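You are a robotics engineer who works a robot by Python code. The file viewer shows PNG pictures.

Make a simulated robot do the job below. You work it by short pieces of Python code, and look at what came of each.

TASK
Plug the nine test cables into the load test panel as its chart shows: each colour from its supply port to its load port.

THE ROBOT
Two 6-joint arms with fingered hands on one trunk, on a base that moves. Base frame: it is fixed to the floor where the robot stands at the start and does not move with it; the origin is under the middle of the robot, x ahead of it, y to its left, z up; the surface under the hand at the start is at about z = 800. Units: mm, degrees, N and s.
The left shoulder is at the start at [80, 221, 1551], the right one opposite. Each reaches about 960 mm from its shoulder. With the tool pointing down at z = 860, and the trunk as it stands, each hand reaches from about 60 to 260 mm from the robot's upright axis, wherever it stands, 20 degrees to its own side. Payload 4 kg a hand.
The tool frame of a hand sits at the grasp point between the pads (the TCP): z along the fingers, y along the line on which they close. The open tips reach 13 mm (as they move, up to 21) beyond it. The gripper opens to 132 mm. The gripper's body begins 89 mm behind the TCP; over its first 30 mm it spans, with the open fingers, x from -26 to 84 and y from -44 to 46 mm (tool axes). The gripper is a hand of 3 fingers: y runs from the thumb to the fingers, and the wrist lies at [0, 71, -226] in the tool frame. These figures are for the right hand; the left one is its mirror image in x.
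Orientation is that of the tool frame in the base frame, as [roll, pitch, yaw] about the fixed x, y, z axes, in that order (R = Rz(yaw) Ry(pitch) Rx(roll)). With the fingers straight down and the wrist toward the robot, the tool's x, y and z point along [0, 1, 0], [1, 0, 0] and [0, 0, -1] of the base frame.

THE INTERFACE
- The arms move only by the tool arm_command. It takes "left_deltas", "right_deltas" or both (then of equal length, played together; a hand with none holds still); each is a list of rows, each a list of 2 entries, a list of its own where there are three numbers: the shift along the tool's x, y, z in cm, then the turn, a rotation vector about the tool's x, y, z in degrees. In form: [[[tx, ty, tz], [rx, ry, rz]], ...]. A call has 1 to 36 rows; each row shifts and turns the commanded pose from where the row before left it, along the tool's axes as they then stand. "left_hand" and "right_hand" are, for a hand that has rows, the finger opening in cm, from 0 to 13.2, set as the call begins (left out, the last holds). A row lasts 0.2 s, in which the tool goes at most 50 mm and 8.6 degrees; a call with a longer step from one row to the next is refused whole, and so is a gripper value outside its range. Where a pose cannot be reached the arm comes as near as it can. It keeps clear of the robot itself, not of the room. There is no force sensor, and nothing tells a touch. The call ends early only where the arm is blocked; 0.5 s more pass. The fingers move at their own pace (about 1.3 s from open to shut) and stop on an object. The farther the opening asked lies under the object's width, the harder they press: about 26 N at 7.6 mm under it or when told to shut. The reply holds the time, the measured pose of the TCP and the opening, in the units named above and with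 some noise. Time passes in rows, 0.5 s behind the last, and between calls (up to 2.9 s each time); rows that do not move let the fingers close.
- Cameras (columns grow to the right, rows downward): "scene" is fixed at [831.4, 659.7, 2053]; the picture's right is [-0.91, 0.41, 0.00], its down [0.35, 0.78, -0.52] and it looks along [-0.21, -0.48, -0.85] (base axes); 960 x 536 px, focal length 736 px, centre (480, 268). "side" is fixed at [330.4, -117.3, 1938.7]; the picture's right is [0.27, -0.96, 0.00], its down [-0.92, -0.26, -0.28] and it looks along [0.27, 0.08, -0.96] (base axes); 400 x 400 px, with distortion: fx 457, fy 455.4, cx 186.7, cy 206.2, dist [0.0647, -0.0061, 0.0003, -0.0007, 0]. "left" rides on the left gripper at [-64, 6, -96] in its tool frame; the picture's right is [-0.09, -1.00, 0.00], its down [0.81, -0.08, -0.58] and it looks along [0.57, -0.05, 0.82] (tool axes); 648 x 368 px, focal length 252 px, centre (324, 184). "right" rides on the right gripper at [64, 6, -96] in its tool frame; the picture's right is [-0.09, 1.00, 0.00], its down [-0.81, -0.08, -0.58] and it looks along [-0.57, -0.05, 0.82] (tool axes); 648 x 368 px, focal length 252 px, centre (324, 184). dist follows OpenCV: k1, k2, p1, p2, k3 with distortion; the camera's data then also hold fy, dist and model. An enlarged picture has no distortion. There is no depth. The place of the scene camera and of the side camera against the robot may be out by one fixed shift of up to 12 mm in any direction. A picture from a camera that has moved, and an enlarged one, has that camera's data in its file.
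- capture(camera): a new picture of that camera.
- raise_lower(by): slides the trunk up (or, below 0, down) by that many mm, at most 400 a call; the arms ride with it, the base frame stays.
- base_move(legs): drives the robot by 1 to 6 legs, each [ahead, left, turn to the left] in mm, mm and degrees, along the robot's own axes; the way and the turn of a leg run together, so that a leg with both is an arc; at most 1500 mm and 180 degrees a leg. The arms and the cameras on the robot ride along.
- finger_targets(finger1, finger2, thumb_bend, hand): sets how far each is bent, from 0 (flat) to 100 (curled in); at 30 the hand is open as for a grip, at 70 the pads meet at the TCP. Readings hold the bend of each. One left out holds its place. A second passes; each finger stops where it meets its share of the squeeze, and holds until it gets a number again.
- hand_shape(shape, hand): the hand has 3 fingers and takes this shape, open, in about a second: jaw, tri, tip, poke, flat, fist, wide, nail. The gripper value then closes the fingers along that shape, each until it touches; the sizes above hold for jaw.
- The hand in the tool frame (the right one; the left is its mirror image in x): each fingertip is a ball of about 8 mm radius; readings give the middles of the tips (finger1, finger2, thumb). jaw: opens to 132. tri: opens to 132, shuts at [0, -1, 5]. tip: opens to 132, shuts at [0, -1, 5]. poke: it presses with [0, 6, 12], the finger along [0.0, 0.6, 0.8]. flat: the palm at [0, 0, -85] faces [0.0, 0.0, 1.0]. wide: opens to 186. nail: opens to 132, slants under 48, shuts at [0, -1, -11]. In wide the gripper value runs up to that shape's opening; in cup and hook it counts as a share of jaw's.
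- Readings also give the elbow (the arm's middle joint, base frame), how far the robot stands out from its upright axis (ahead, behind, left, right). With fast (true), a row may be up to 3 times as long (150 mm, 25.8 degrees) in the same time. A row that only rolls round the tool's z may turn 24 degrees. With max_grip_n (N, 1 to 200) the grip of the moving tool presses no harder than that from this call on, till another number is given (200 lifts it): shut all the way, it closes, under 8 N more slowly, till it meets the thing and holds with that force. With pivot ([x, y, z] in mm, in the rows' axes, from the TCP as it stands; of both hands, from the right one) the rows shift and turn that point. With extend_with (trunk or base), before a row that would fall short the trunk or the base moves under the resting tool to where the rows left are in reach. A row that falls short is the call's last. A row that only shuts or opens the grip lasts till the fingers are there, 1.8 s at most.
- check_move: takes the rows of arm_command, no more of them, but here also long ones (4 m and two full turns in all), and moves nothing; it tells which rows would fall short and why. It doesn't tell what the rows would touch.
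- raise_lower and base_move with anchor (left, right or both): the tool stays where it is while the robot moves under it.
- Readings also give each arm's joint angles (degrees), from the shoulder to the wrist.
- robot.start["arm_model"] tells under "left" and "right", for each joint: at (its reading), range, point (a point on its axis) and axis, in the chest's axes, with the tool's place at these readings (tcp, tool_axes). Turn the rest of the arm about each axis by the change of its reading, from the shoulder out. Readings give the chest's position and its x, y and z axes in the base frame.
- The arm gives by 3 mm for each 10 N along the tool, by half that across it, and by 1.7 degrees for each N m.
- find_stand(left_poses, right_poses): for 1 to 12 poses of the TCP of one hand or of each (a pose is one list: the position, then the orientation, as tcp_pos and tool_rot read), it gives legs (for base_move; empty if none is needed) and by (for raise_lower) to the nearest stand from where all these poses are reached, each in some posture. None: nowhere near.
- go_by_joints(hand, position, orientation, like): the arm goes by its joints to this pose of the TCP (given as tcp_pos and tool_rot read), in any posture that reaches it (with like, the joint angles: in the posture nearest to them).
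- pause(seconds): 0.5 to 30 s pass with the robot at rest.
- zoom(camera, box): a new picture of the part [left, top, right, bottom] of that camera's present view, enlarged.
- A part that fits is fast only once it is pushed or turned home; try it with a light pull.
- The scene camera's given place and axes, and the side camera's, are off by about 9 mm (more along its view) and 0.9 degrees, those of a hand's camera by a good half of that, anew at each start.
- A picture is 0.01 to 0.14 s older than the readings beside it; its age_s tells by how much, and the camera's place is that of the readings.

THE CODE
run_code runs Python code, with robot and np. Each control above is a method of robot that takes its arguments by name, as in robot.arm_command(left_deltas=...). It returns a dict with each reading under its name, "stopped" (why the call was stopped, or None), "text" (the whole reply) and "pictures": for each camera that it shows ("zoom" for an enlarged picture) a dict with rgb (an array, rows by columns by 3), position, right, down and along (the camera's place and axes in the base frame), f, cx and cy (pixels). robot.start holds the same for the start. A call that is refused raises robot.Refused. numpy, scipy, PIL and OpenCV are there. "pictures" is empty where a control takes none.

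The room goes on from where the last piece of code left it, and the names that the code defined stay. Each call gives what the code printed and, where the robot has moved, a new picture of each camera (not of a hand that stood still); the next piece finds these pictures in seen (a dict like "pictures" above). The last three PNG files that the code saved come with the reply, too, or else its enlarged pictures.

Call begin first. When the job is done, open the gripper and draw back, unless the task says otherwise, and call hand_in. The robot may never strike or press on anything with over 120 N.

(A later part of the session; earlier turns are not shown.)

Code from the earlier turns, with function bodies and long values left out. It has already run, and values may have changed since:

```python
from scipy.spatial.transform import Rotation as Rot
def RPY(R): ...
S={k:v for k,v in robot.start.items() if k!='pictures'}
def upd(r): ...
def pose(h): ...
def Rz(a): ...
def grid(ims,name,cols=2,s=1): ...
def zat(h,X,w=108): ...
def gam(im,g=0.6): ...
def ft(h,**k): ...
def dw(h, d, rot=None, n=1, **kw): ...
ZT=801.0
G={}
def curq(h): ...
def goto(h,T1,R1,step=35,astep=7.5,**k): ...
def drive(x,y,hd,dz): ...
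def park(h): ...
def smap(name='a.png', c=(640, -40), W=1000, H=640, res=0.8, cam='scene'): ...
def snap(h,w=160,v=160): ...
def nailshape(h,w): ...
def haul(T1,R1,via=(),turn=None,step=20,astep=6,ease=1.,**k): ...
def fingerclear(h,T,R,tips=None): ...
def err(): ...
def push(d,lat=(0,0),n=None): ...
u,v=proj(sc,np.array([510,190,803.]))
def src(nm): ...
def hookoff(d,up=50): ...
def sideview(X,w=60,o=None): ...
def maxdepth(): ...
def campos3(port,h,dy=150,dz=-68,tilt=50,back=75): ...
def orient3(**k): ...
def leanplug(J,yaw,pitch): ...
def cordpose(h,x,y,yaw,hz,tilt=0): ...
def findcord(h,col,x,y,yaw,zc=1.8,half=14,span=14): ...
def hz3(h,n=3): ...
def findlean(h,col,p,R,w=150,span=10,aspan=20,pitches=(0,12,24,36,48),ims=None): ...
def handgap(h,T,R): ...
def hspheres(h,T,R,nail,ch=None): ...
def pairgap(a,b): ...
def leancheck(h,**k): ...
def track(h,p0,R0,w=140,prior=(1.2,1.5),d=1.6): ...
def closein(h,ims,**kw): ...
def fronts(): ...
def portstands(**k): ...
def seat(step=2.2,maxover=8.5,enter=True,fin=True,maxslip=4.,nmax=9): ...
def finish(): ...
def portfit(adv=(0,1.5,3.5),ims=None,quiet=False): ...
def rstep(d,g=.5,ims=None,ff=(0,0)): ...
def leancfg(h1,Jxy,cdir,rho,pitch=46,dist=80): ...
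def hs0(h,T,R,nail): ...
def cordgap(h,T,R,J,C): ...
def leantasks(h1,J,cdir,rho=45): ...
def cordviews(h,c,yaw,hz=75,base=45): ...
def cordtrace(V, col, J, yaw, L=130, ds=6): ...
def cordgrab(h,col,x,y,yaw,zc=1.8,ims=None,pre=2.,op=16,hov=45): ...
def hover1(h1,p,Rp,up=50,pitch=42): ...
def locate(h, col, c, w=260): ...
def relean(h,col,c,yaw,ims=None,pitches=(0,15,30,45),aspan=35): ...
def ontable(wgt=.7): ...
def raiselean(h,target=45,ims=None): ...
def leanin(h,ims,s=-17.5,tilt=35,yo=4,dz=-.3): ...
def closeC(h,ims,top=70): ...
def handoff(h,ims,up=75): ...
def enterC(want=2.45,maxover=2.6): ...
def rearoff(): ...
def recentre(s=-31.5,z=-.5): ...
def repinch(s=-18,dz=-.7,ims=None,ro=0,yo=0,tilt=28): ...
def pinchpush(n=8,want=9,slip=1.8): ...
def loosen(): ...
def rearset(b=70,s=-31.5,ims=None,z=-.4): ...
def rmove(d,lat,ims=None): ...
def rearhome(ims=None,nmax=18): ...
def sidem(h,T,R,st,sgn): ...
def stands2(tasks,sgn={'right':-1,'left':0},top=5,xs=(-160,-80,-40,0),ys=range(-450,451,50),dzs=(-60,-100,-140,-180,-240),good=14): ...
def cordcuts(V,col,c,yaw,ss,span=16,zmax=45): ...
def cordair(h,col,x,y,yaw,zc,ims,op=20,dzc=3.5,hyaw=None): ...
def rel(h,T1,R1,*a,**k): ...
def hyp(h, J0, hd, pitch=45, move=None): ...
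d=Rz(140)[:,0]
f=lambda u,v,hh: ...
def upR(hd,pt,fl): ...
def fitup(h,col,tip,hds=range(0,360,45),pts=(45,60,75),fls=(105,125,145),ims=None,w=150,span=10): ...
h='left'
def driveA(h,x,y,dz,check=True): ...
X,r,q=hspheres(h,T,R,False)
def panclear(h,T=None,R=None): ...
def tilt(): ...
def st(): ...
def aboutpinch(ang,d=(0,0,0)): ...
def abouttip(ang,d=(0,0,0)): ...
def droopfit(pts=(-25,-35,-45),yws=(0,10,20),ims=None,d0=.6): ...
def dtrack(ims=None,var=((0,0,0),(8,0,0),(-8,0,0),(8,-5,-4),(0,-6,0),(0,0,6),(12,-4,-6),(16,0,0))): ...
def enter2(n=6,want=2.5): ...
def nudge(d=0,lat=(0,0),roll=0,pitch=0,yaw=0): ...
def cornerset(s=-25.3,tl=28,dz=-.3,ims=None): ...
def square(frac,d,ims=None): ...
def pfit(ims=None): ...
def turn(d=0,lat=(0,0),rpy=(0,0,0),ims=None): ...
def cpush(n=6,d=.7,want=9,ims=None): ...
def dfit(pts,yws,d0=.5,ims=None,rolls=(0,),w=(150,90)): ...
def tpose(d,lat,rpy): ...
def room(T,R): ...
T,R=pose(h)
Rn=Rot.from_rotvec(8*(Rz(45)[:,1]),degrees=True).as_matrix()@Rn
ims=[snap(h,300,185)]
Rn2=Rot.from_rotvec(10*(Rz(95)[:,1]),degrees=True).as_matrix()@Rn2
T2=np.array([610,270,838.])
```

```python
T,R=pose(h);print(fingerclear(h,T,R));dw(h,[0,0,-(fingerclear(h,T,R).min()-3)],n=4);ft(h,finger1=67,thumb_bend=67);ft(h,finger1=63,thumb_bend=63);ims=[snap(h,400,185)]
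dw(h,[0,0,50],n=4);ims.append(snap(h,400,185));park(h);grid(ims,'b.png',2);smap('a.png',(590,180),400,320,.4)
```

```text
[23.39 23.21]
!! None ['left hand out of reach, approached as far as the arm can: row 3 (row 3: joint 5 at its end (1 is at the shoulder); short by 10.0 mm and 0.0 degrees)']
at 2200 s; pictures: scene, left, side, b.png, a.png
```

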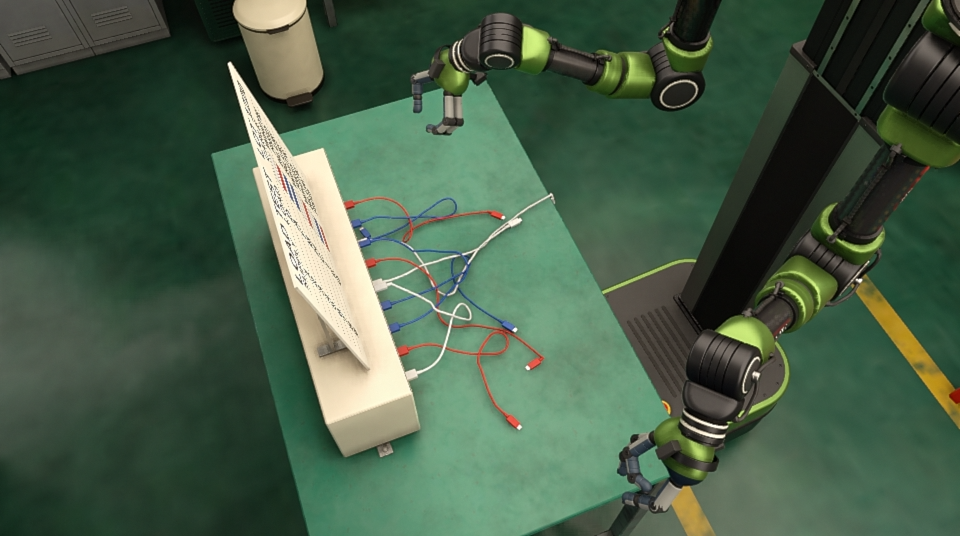

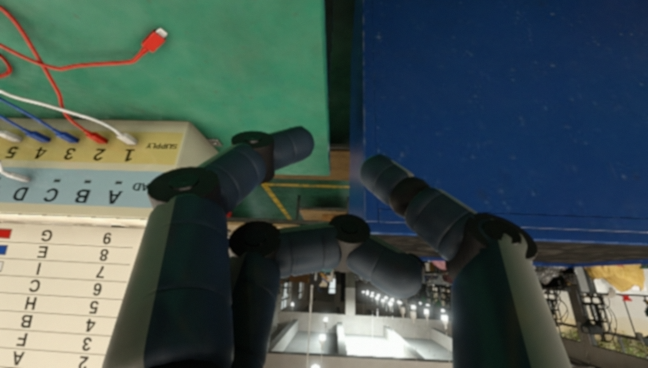

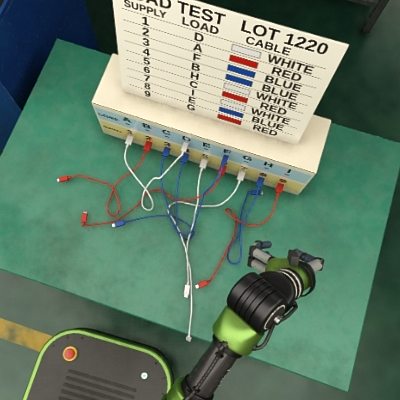

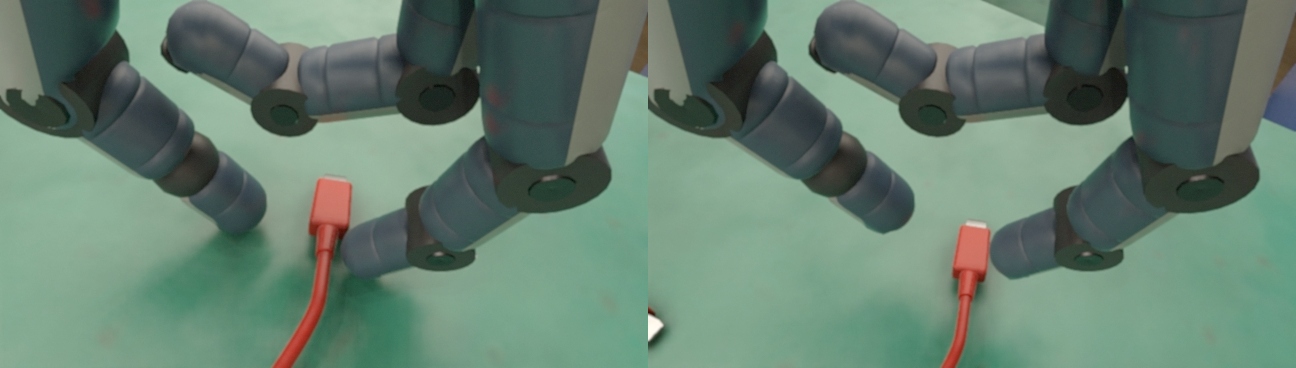

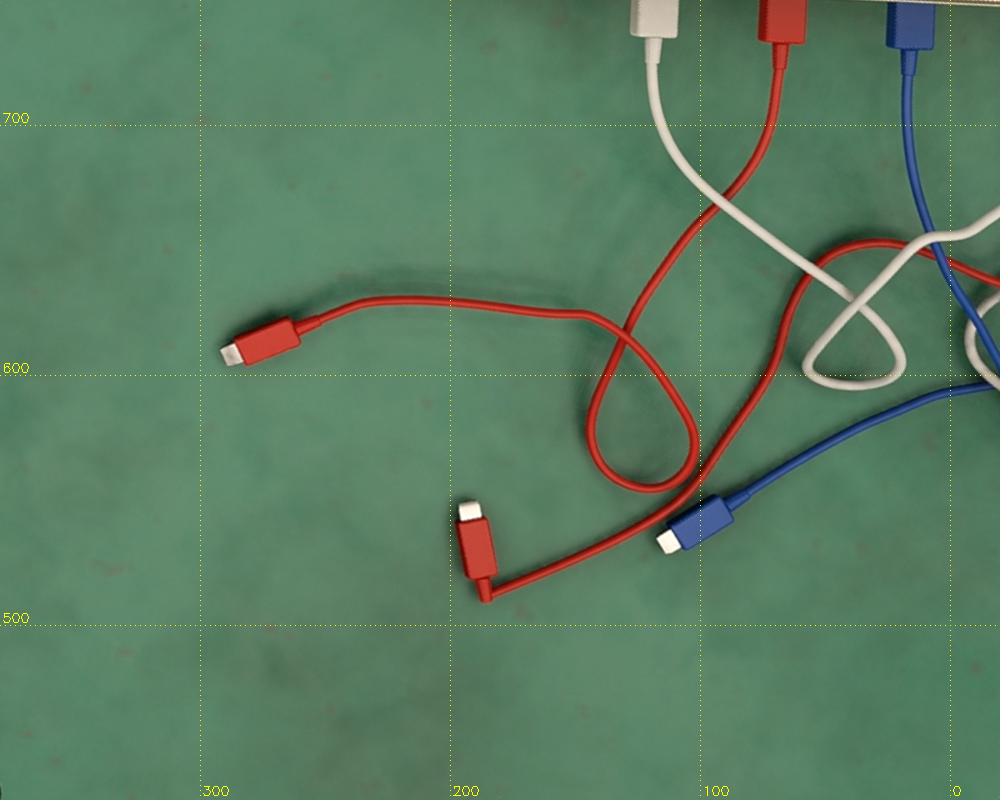

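```python
tasks=[('right',*cordpose('right',626,170,86,12)),('right',*cordpose('right',626,170,86,70))]
for J,cd,rho in (((600,250),68,55),((590,255),72,55),((580,255),75,55)):
    t=tasks+leantasks('left',J,cd,rho);print(J,cd,stands2(t,xs=(-40,0,30,60),ys=range(0,301,25),dzs=(-40,-60,-80,-100,-140,-180)))
```

```text
(600, 250) 68 [((30, 175, 0, -40), 15), ((60, 175, 0, -40), 13), ((60, 200, 0, -40), 13), ((30, 150, 0, -40), 13), ((30, 175, 0, -60), 12)]
(590, 255) 72 [((30, 150, 0, -40), 13), ((60, 150, 0, -40), 13), ((60, 175, 0, -40), 12), ((30, 150, 0, -60), 12), ((60, 175, 0, -60), 11)]
(580, 255) 75 [((60, 125, 0, -40), 12), ((60, 150, 0, -40), 12), ((30, 125, 0, -60), 11), ((60, 150, 0, -60), 11), ((60, 100, 0, -40), 10)]
at 2200 s; pictures: none, as the robot has not moved
```

```python
drive(45,122,0,-60);h='right';nailshape(h,20)
V=cordviews(h,(612,185),86,hz=80,base=30)
P=cordcuts(V,'red',(622,247),88,range(-20,-111,-10));grid([gam(z['rgb'])[::-1,::-1] for z in V],'a.png',2)
```

```text
stand [ 48.7 119.7   0.2 -62.2]
  s -50 [631.4 196.6  11.2]
  s -60 [629.6 186.7  19.2]
  s -70 [628.7 176.7  21.6]
  s -80 [628.3 166.7  24.8]
  s -90 [627.1 156.8  25.2]
  s -100 [624.3 146.9   0. ]
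  s -110 [612.  137.3  24. ]
at 2212 s; pictures: scene, right, left, side, a.png
```

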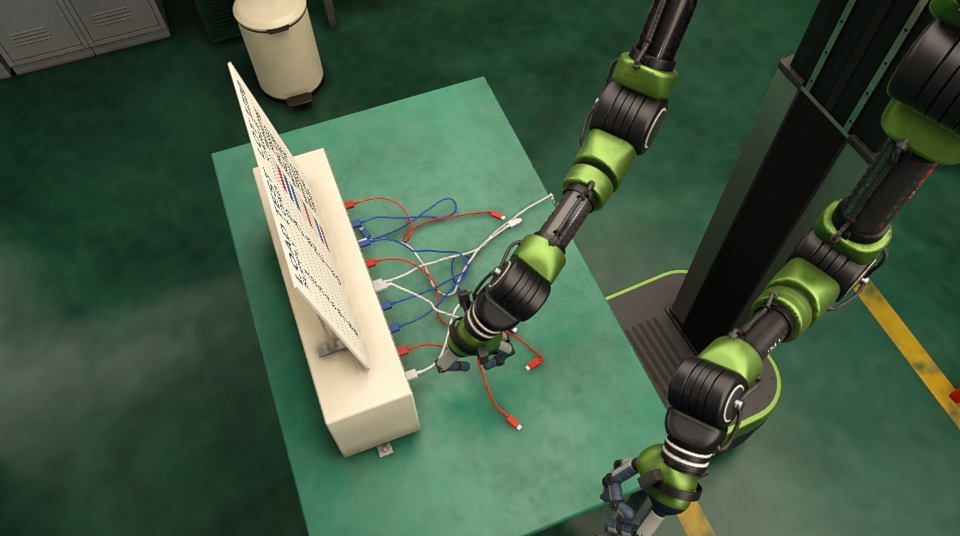

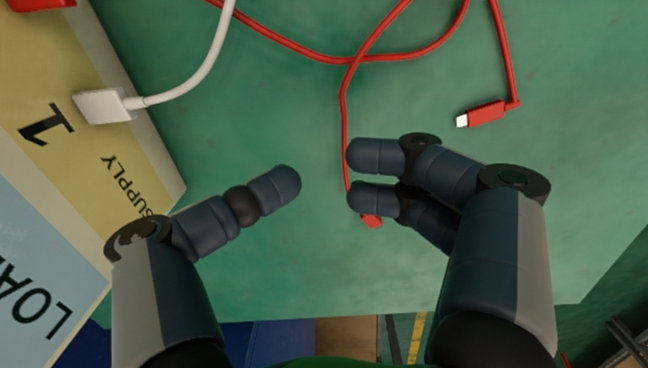

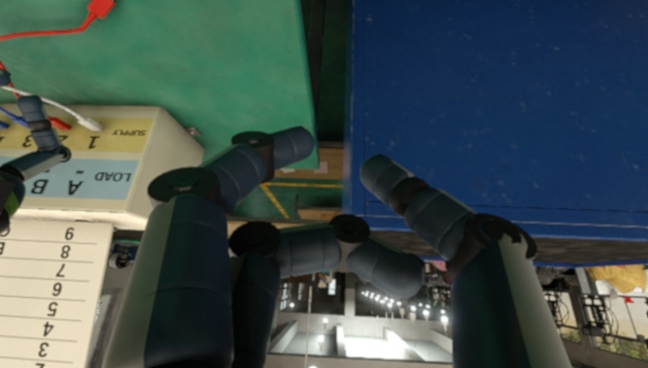

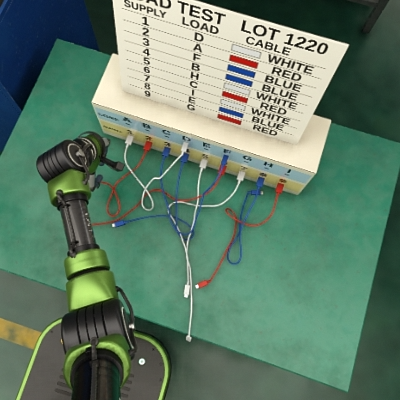

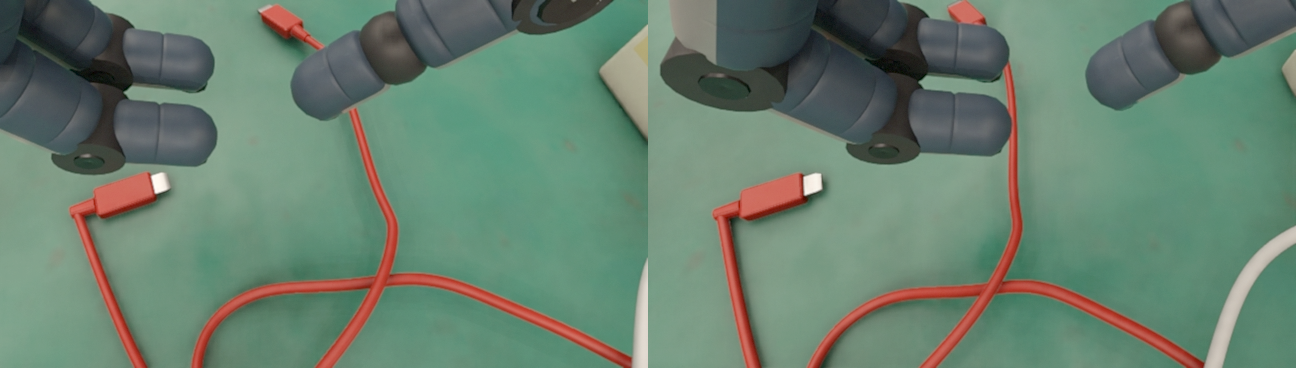

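```python
ims=[];c,yw=cordair('right','red',628.6,174,86,22.5,ims,dzc=1.,hyaw=88,op=16);dw('right',[0,0,20],n=3);ims.append(snap('right',400,200));grid(ims,'a.png',2)
```

```text
(stale pose renewed)
 cord [629.2 174.  823.5] yaw 87.9 n 15 dia 3.2
 hz 23.93625486815256
[75.0, 75.0, 60.0] [[12.0, 5.0, -9.7], [-11.6, 5.7, -10.0], [0.1, -8.0, -10.8]] 0.1 nail
at 2219 s; pictures: scene, right, side, a.png
```

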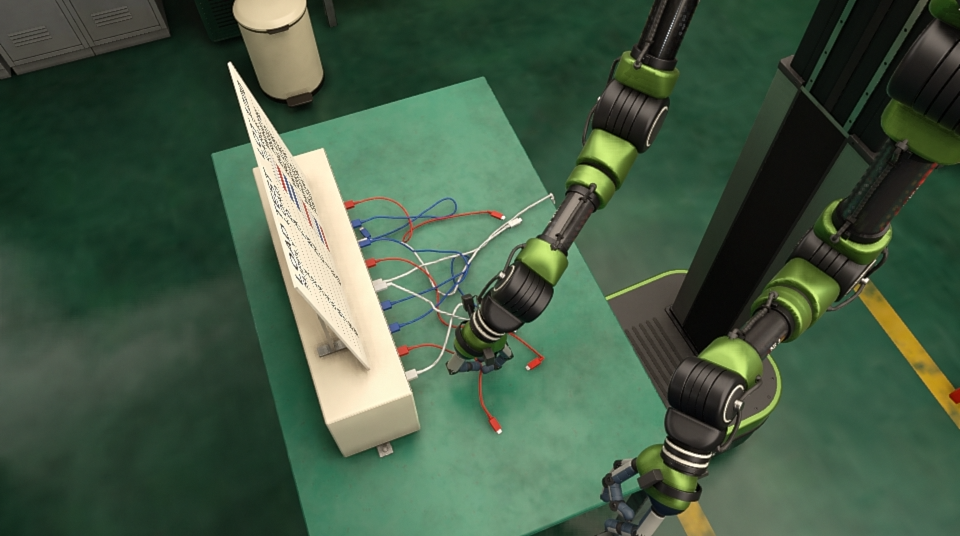

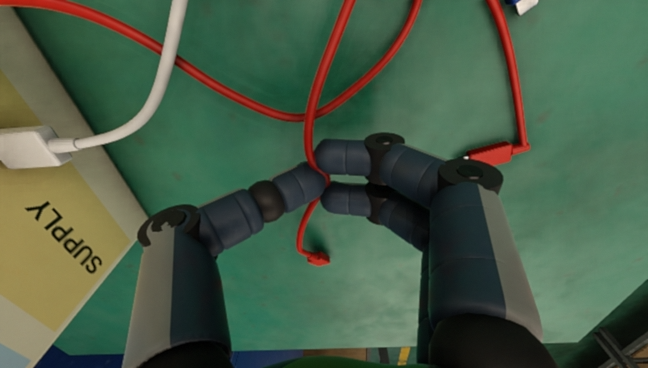

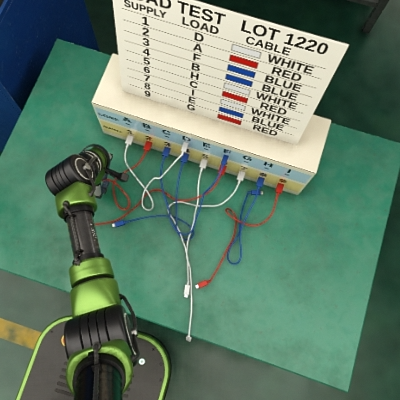

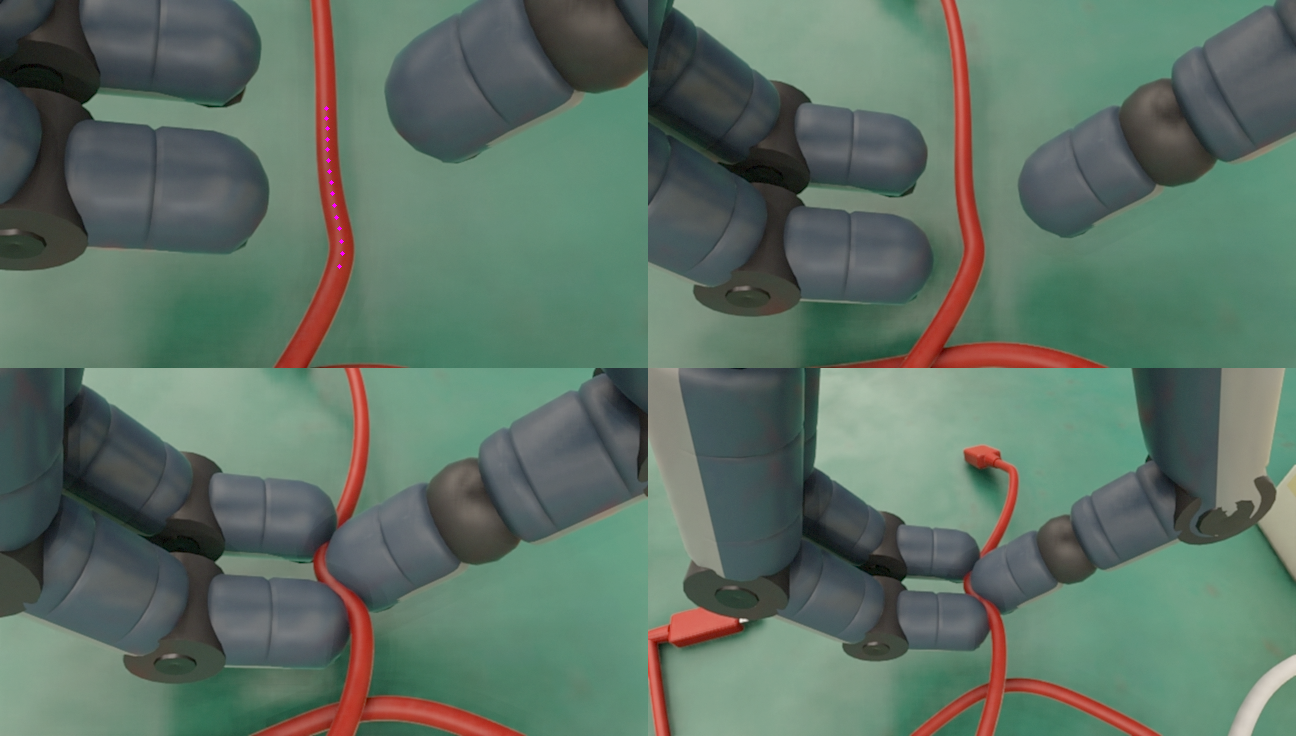

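```python
T,R=pose('right');G['h']='right';rel('right',T+[-22,-4,10],Rz(14)@R,step=5,astep=2.5);print(hz3('right'),np.round(curq('right')))
h='left';hover1('left',np.array([595,268,815.]),Rz(125),up=55);G['col']='red';ims=[]
ims.append(gam(zat('left',np.array([600,250,815.]),300)['rgb'])[::-1,::-1]);grid(ims,'a.png',2)
relean('left','red',np.array([600,255,ZT+14.]),120,ims,pitches=(10,25,40,55));print(leancheck('left',s=-17.5,tilt=35,yo=-4));grid(ims,'a.png',2)
```

```text
(stale pose renewed)
53.47214184105568 [ -32.   16.    0.   68.  -18.  -47. -152.]
 blob [641. 257.] axis 75
 plug [644.2 271.8 801.6] [-1.7 13.9 76. ] 123 114 tip h -0.9 pinch h 4.7
None
at 2229 s; pictures: scene, right, left, side, a.png
```

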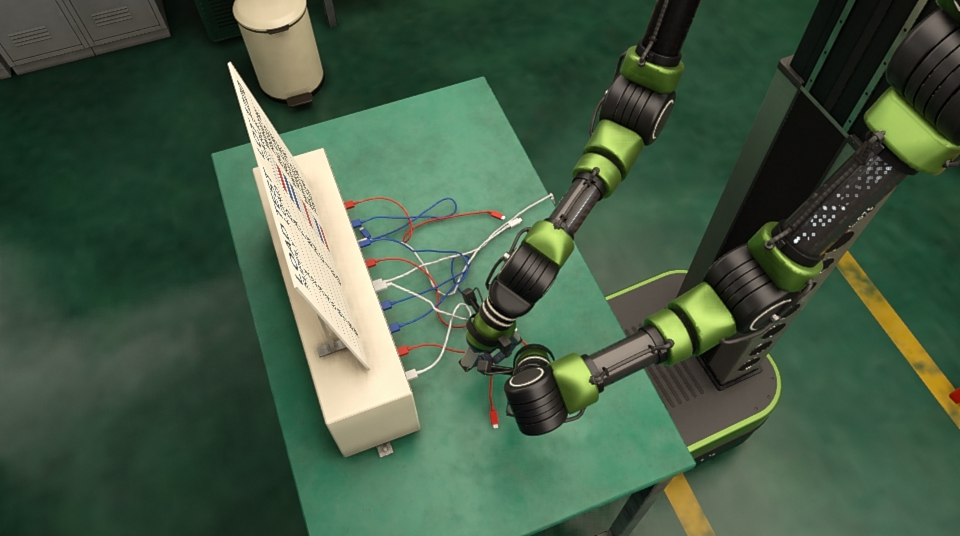

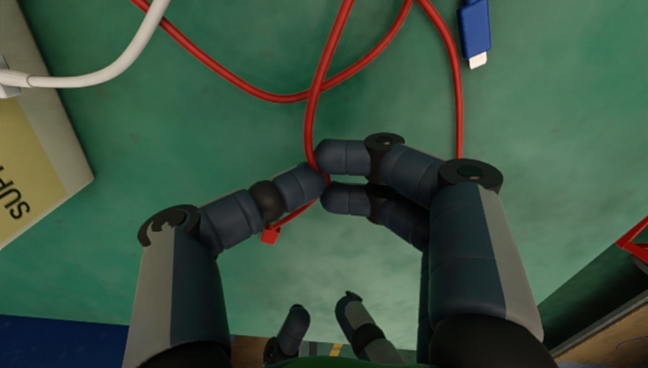

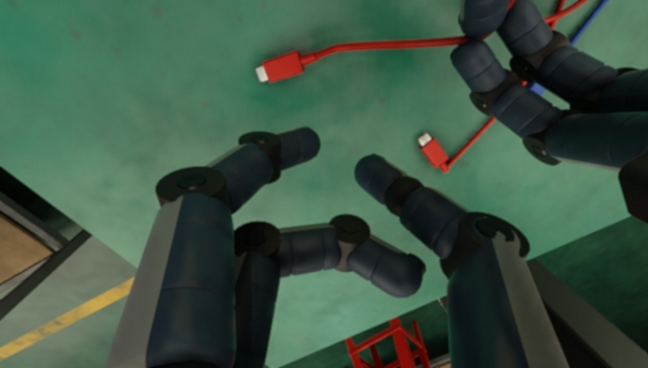

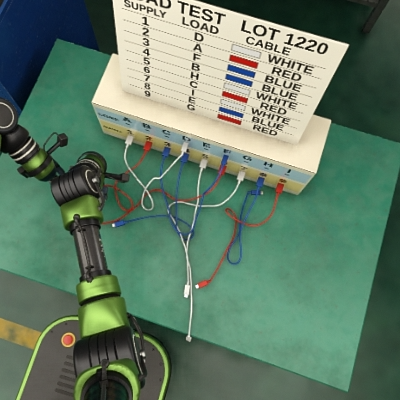

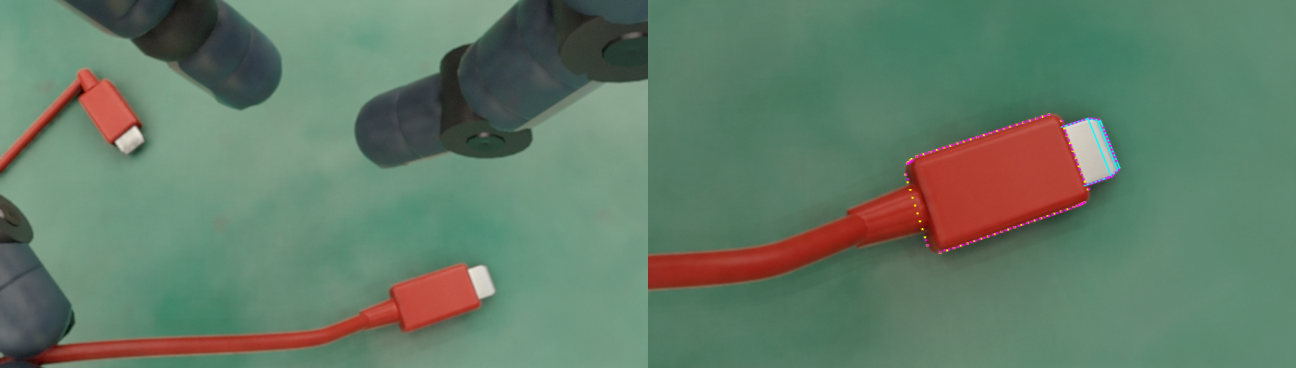

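```python
def gapnow(): return pairgap(hspheres('left',*pose('left'),S['left_shape']=='nail'),hspheres('right',*pose('right'),S['right_shape']=='nail'))
print(gapnow());dw('left',[10,45,15],n=3);print(gapnow());ims=[]
for dz in (20,25):
    dw('right',[0,0,dz],n=4);ims.append(gam(zat('left',np.array([620,245,825.]),260)['rgb'])[::-1,::-1])
grid(ims,'a.png',2);print(hz3('right'))
```

```text
(30, (12, 9))
(69, (12, 17))
98.28851676463364
at 2233 s; pictures: scene, right, left, side, a.png
```

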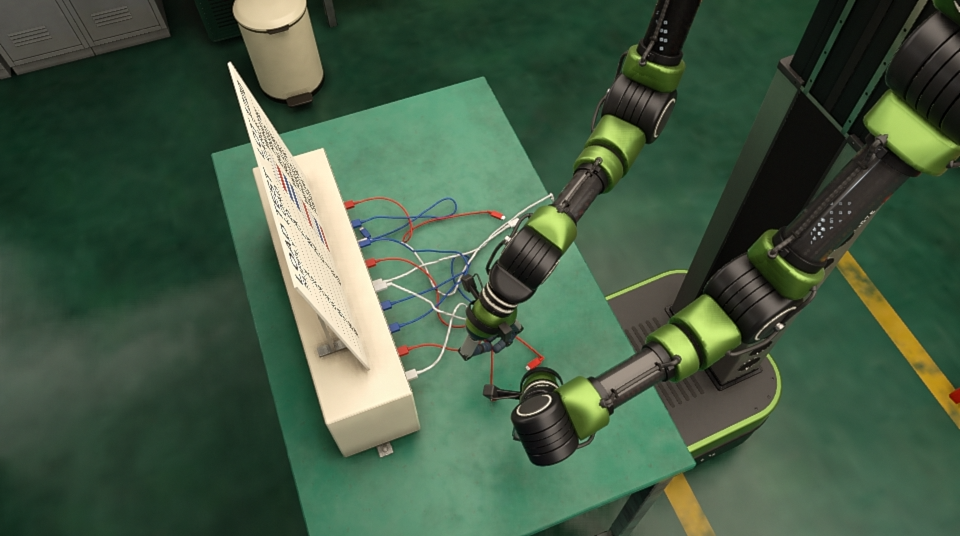

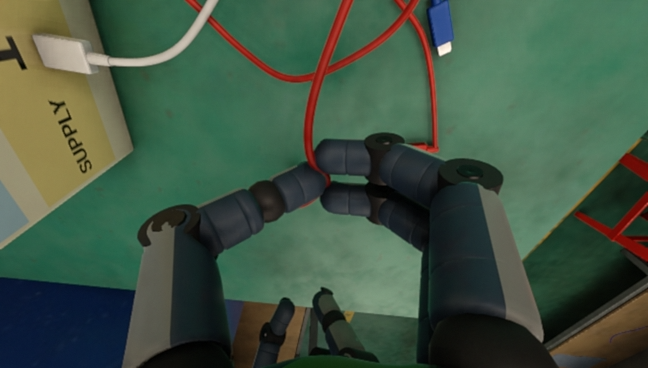

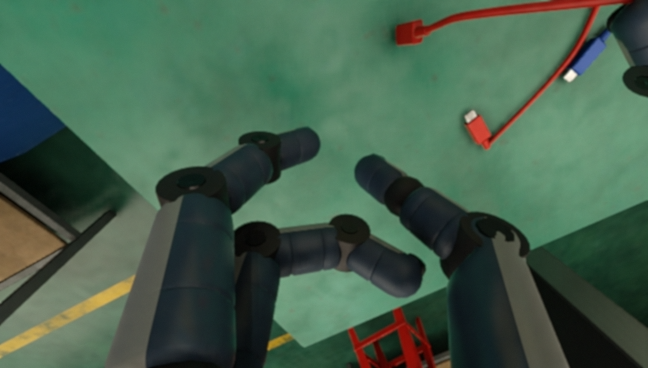

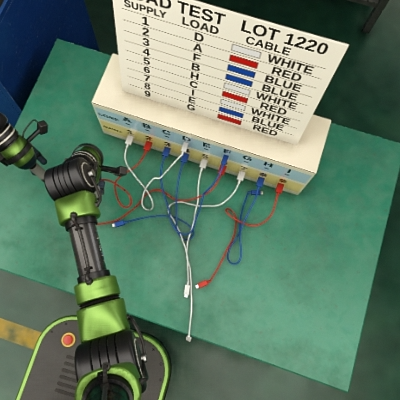

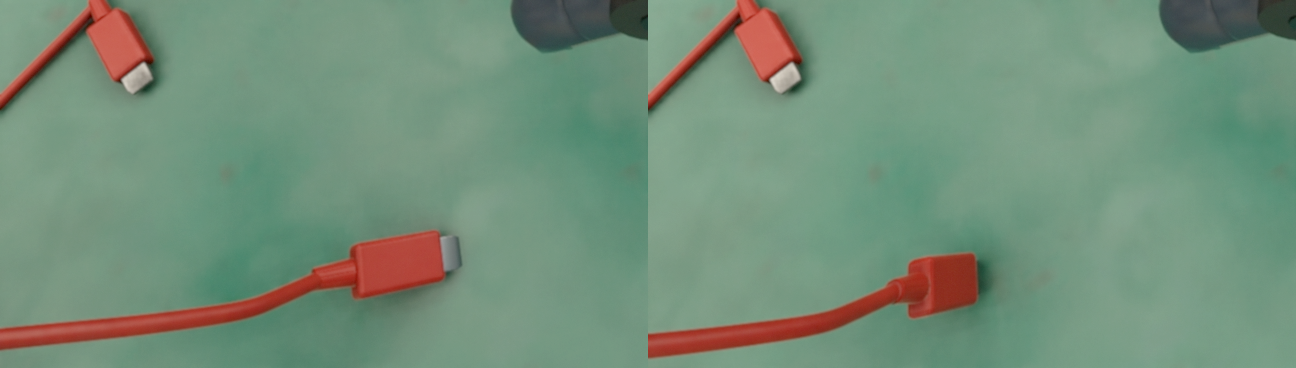

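```python
dw('left',[-50,60,10],n=4);dw('right',[0,0,18],n=3);T,R=pose('right');G['T'],G['RT']=T,R;rel('right',T+[-75,42,0],Rz(8)@R,step=9,astep=2.5);upd(robot.pause(seconds=.8));print(gapnow(),np.round(curq('right')))
ims=[];X=np.array([565,275,820.]);v=lambda: ims.append(gam(zat('left',X,260)['rgb'])[::-1,::-1]);v();d=Rz(132)[:,0]
dw('right',[0,0,-14],n=3);dw('right',-d*22+[0,0,-18],n=5);v();dw('right',-d*22+[0,0,-24],n=5);v();dw('right',-d*22,n=5);v();grid(ims,'a.png',2);print(hz3('right'),np.round(curq('right')))
```

```text
!! None ['left hand out of reach, approached as far as the arm can: row 2 (row 2: joint 5 at its end (1 is at the shoulder); short by 17.0 mm and 0.0 degrees)']
Traceback (most recent call last):
  File "code352", line 1, in <module>
    dw('left',[-50,60,10],n=4);dw('right',[0,0,18],n=3);T,R=pose('right');G['T'],G['RT']=T,R;rel('right',T+[-75,42,0],Rz(8)@R,step=9,astep=2.5);upd(robot.pause(seconds=.8));print(gapnow(),np.round(curq('right')))
                                                                                                                                                                                   ~~~~~~^^
  File "code351", line 1, in gapnow
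    def gapnow(): return pairgap(hspheres('left',*pose('left'),S['left_shape']=='nail'),hspheres('right',*pose('right'),S['right_shape']=='nail'))
                         ~~~~~~~^^^^^^^^^^^^^^^^^^^^^^^^^^^^^^^^^^^^^^^^^^^^^^^^^^^^^^^^^^^^^^^^^^^^^^^^^^^^^^^^^^^^^^^^^^^^^^^^^^^^^^^^^^^^^^^^^^
TypeError: 'NoneType' object is not subscriptable
at 2239 s; pictures: scene, right, left, side
```

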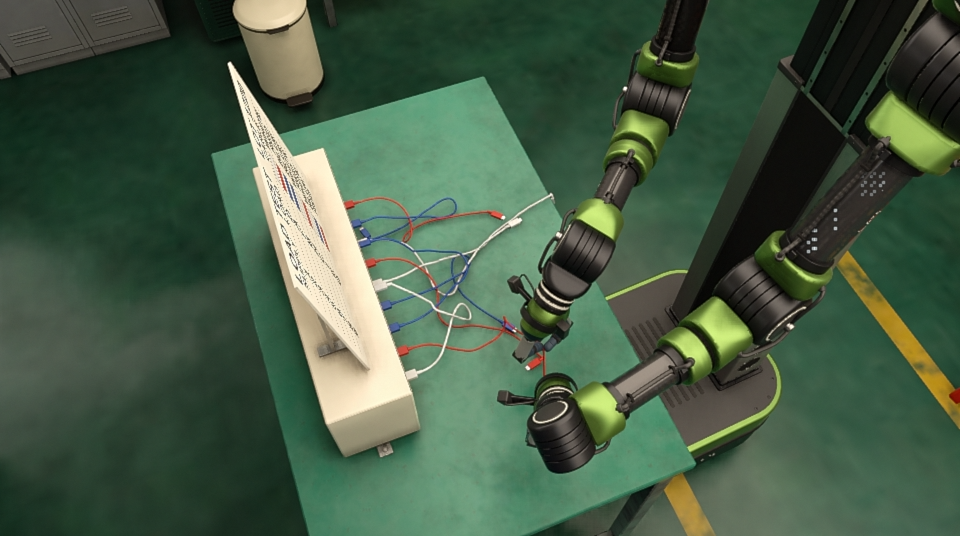

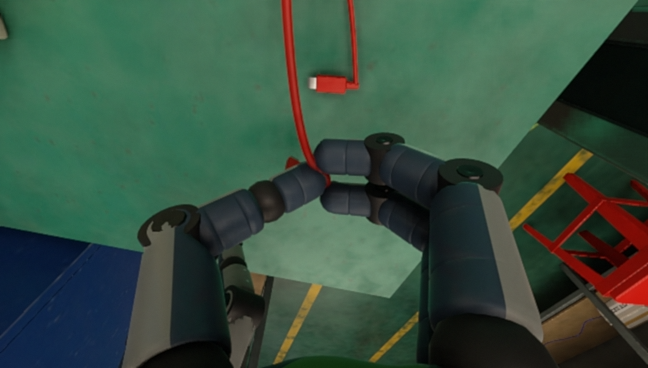

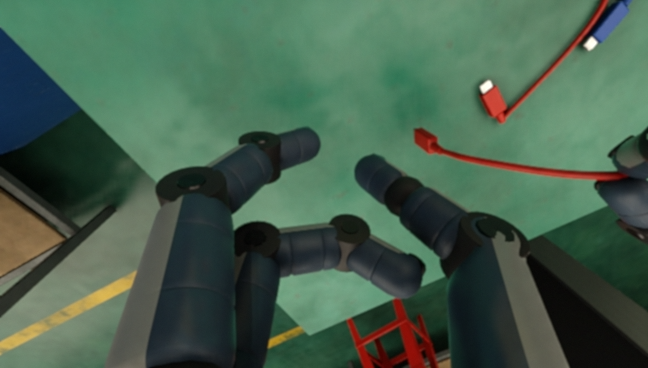

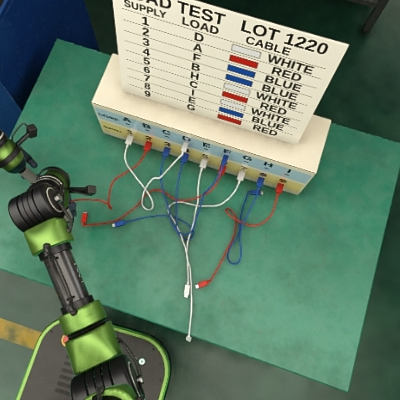

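```python
ims=[];X=np.array([570,262,820.]);v=lambda: ims.append(gam(zat('left',X,280)['rgb'])[::-1,::-1]);v();d=Rz(132)[:,0]
dw('right',[0,0,-14],n=3);dw('right',-d*22+[0,0,-18],n=5);v();dw('right',-d*22+[0,0,-24],n=5);v();dw('right',-d*22,n=5);v();grid(ims,'a.png',2);print(hz3('right'),np.round(curq('right')),pose('right')[0])
```

```text
60.343325084554635 [ -32.   11.    0.   77.  -10.  -49. -164.] [578.  161.8 850.1]
at 2244 s; pictures: scene, right, side, a.png
```

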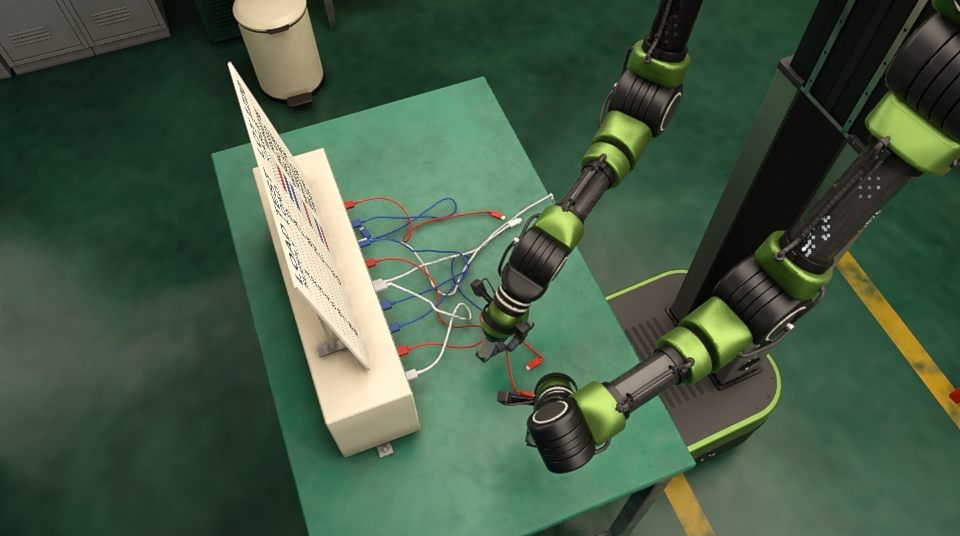

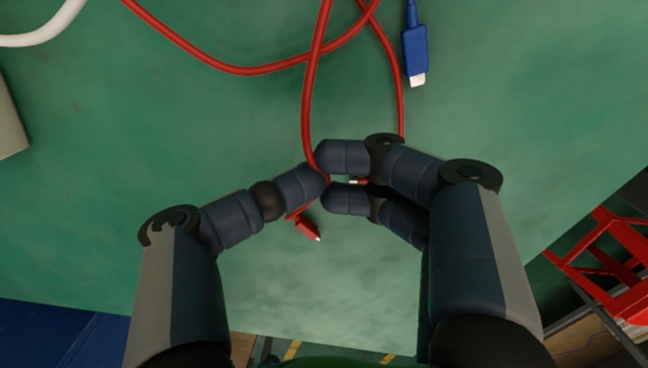

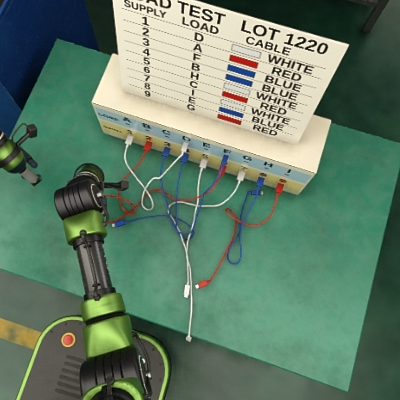

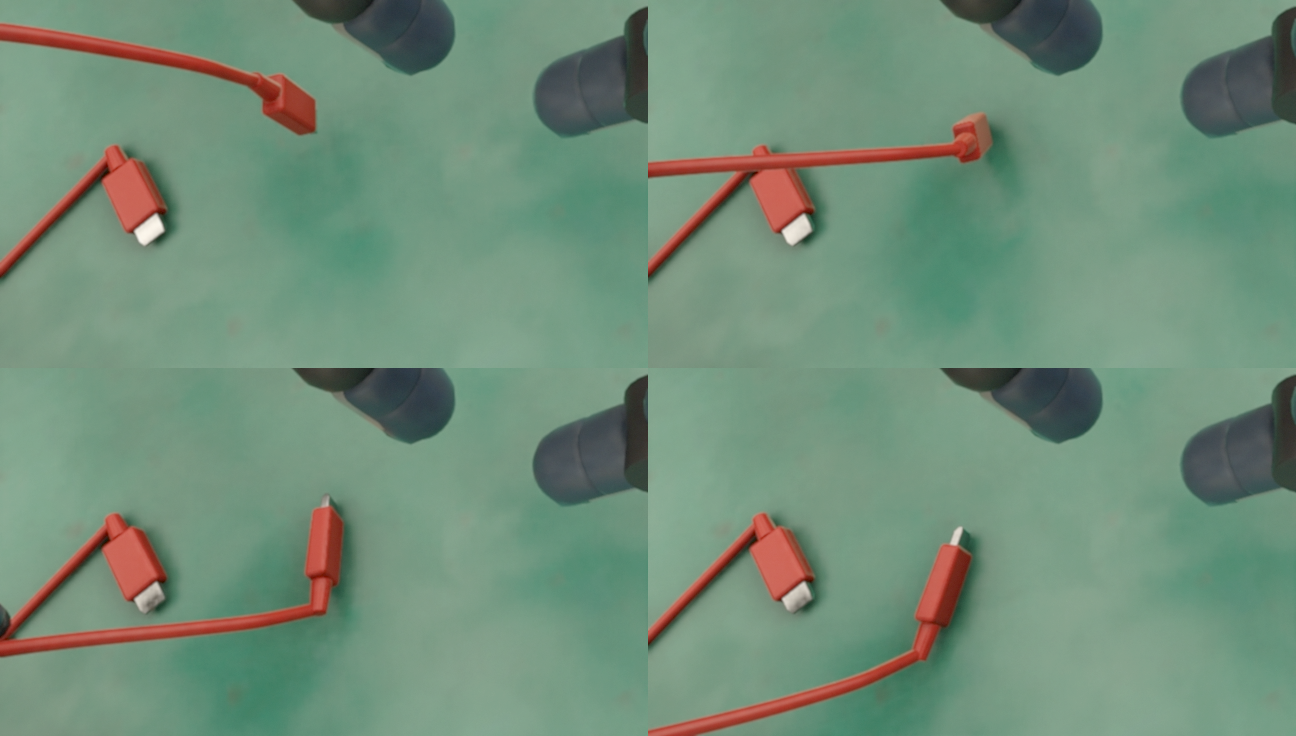

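```python
ims=[];dw('right',[-28,28,42],n=7);v()
z=zat('left',X,280);grid(ims,'a.png',2)
c,a=locate('left','red',np.array([565,255,ZT+18.]));t=fitup('left','red',c[:2],fls=(30,55,80,105),ims=ims,span=14,w=170);grid(ims,'a.png',2);print(hz3('right'))
```

```text
blob [560. 247.] axis 39
 tip [562.7 249.4   1. ] J [558.9 244.   43. ] lean hd 55 pitch 81 flat hd 52 102 75
102.88760713478098
at 2246 s; pictures: scene, right, side, a.png
```

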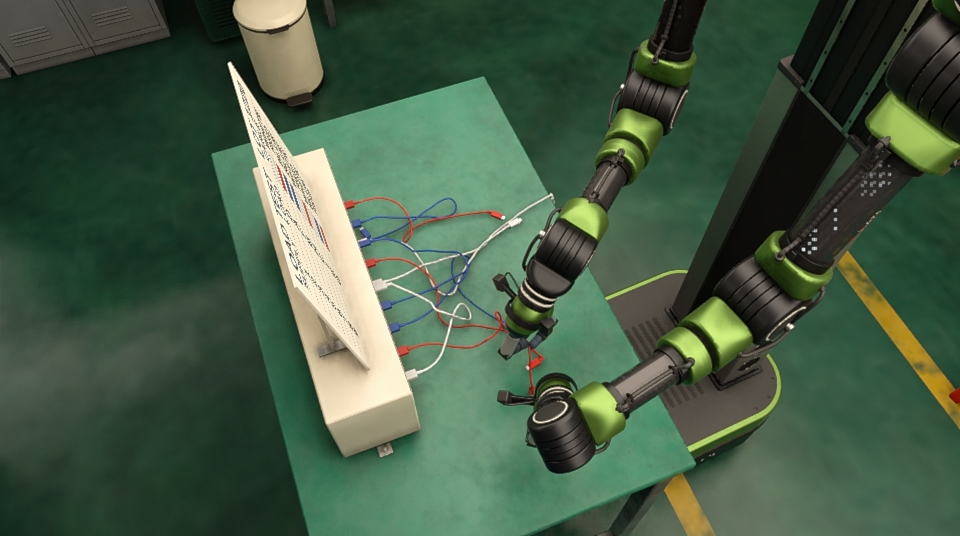

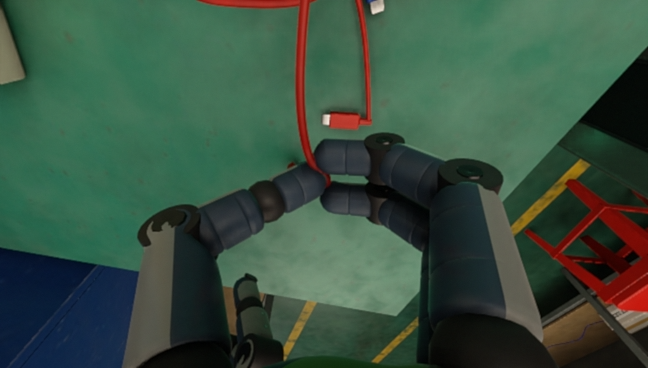

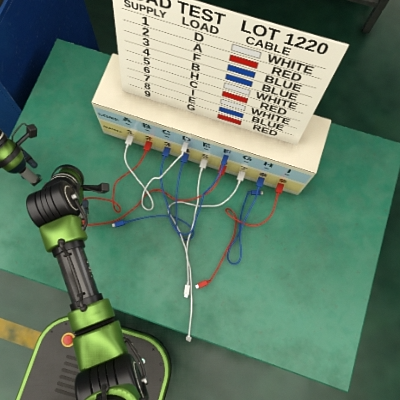

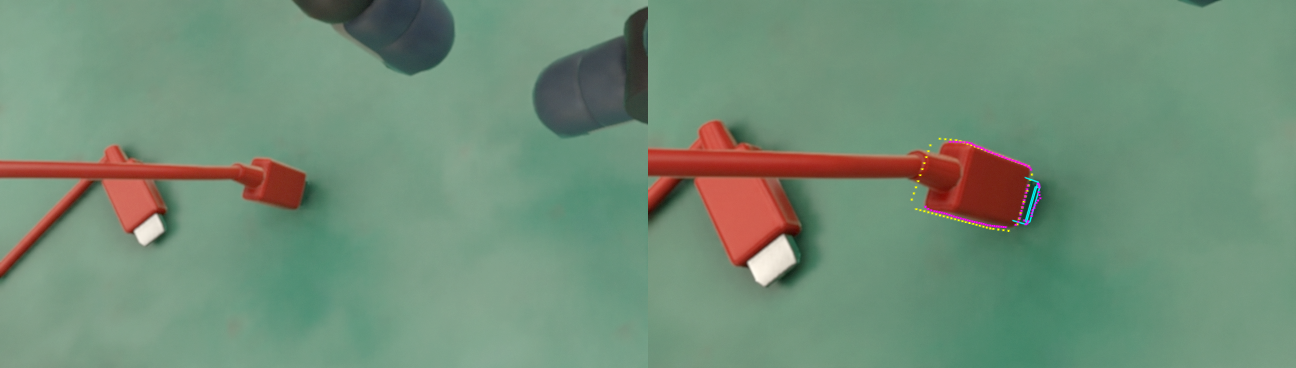

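```python
goto('left',*(lambda T,R:(T+[20,50,10],Rz(20)@R))(*pose('left')));print(gapnow())
dw('right',[0,0,14],n=3);dw('right',[12,48,0],n=6);upd(robot.pause(seconds=.8));print(gapnow())
ims=[];X=np.array([580,275,815.]);v();d=Rz(60)[:,0]
dw('right',[0,0,-13],n=3);dw('right',-d*20+[0,0,-10],n=4);dw('right',-d*20+[0,0,-20],n=4);v();dw('right',-d*12+[0,0,-26],n=5);v()
d=Rz(155)[:,0];dw('right',-d*60,n=10);v();grid(ims,'a.png',2);print(hz3('right'),np.round(curq('right')),pose('right')[0])
```

```text
(99, (12, 12))
(52, (12, 12))
47.99442513435554 [ -32.   14.    0.   71.  -11.  -46. -163.] [590.8 168.6 836.6]
at 2259 s; pictures: scene, right, left, side, a.png
```

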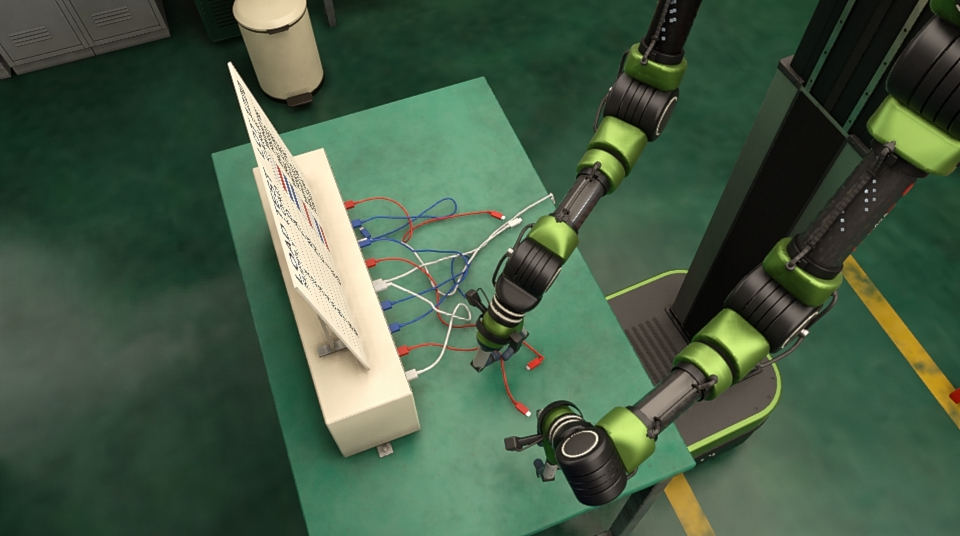

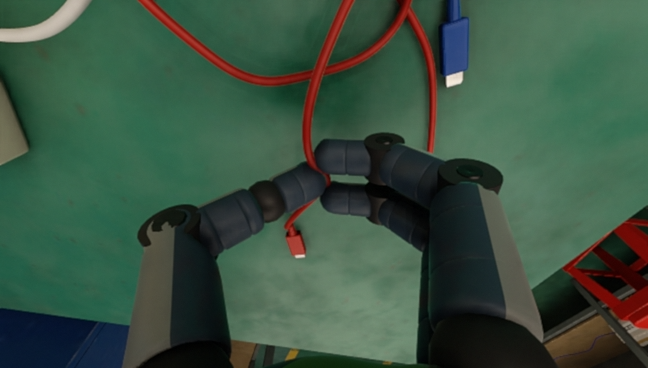

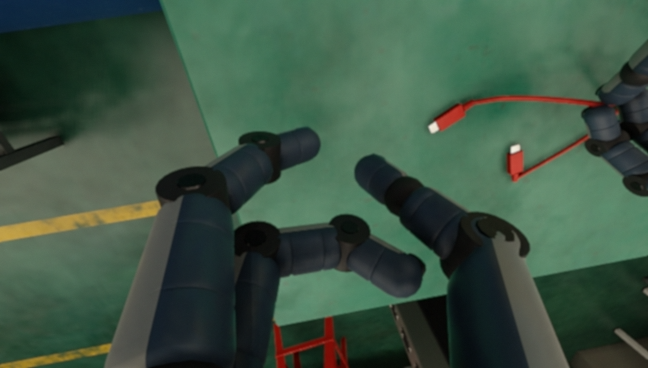

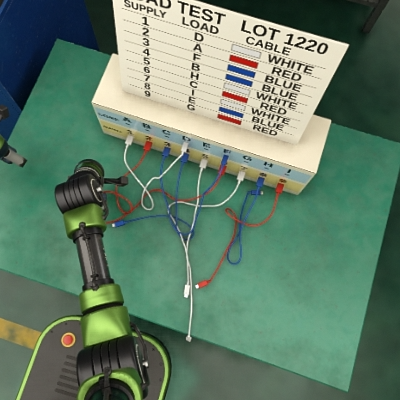

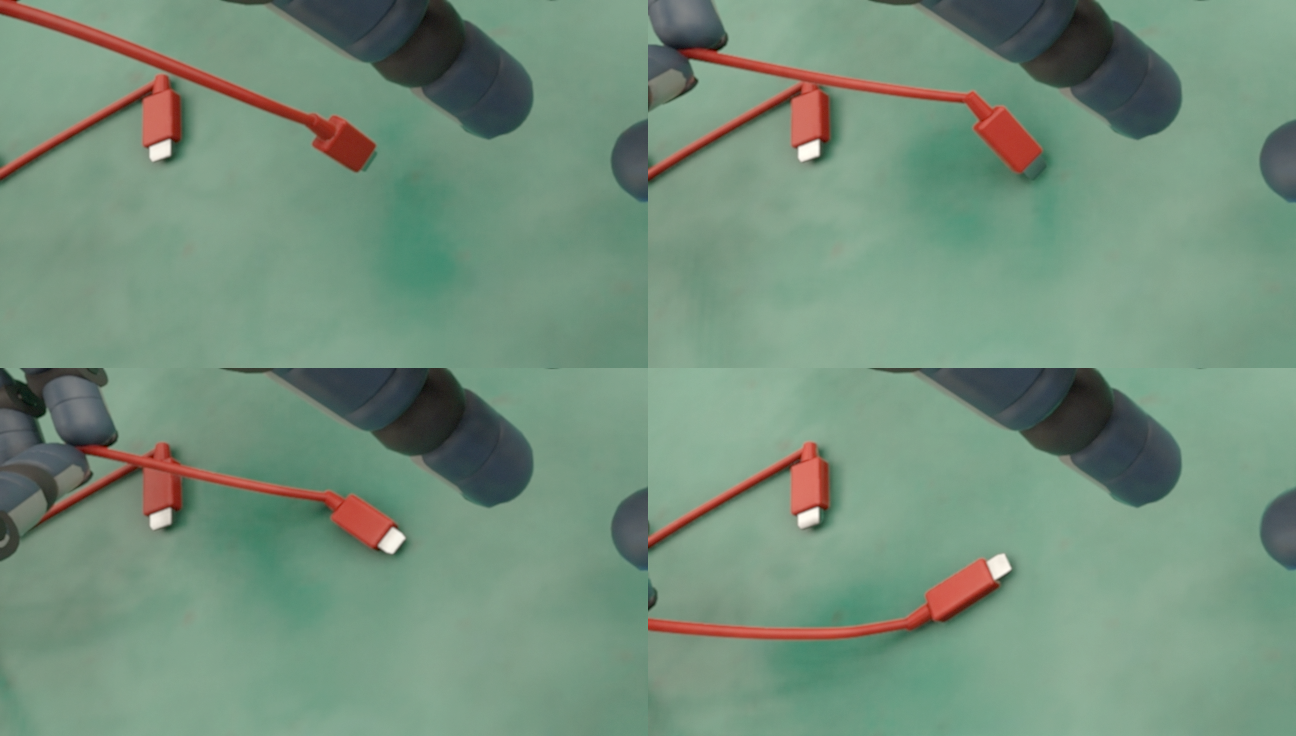

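```python
dw('right',-Rz(165)[:,0]*14,n=3);dw('right',[0,0,22],n=4);ims=[]
hover1('left',np.array([596,268,815.]),Rz(132),up=55)
relean('left','red',np.array([600,255,ZT+12.]),130,ims,pitches=(10,25,40,55));raiselean(h,target=49,ims=ims);print(hz3('right'),leancheck('left',s=-18.5,tilt=35,yo=-4));grid(ims,'a.png',2)
```

```text
blob [605. 247.] axis 117
 plug [596.4 257.8 801.8] [ -2.1  21.  123.3] 118 103 tip h -1.5 pinch h 6.9
 plug [601.4 249.3 804.2] [  0.4  42.3 122.4] 114 106 tip h -1.2 pinch h 14.6
 plug [602.9 246.6 805.2] [  0.7  50.  121.6] 112 107 tip h -0.8 pinch h 17.2
87.9323949230494 ((15, (19, 12)), 15, array([ 8. , 10.8]), 16, 97)
at 2267 s; pictures: scene, right, left, side, a.png
```

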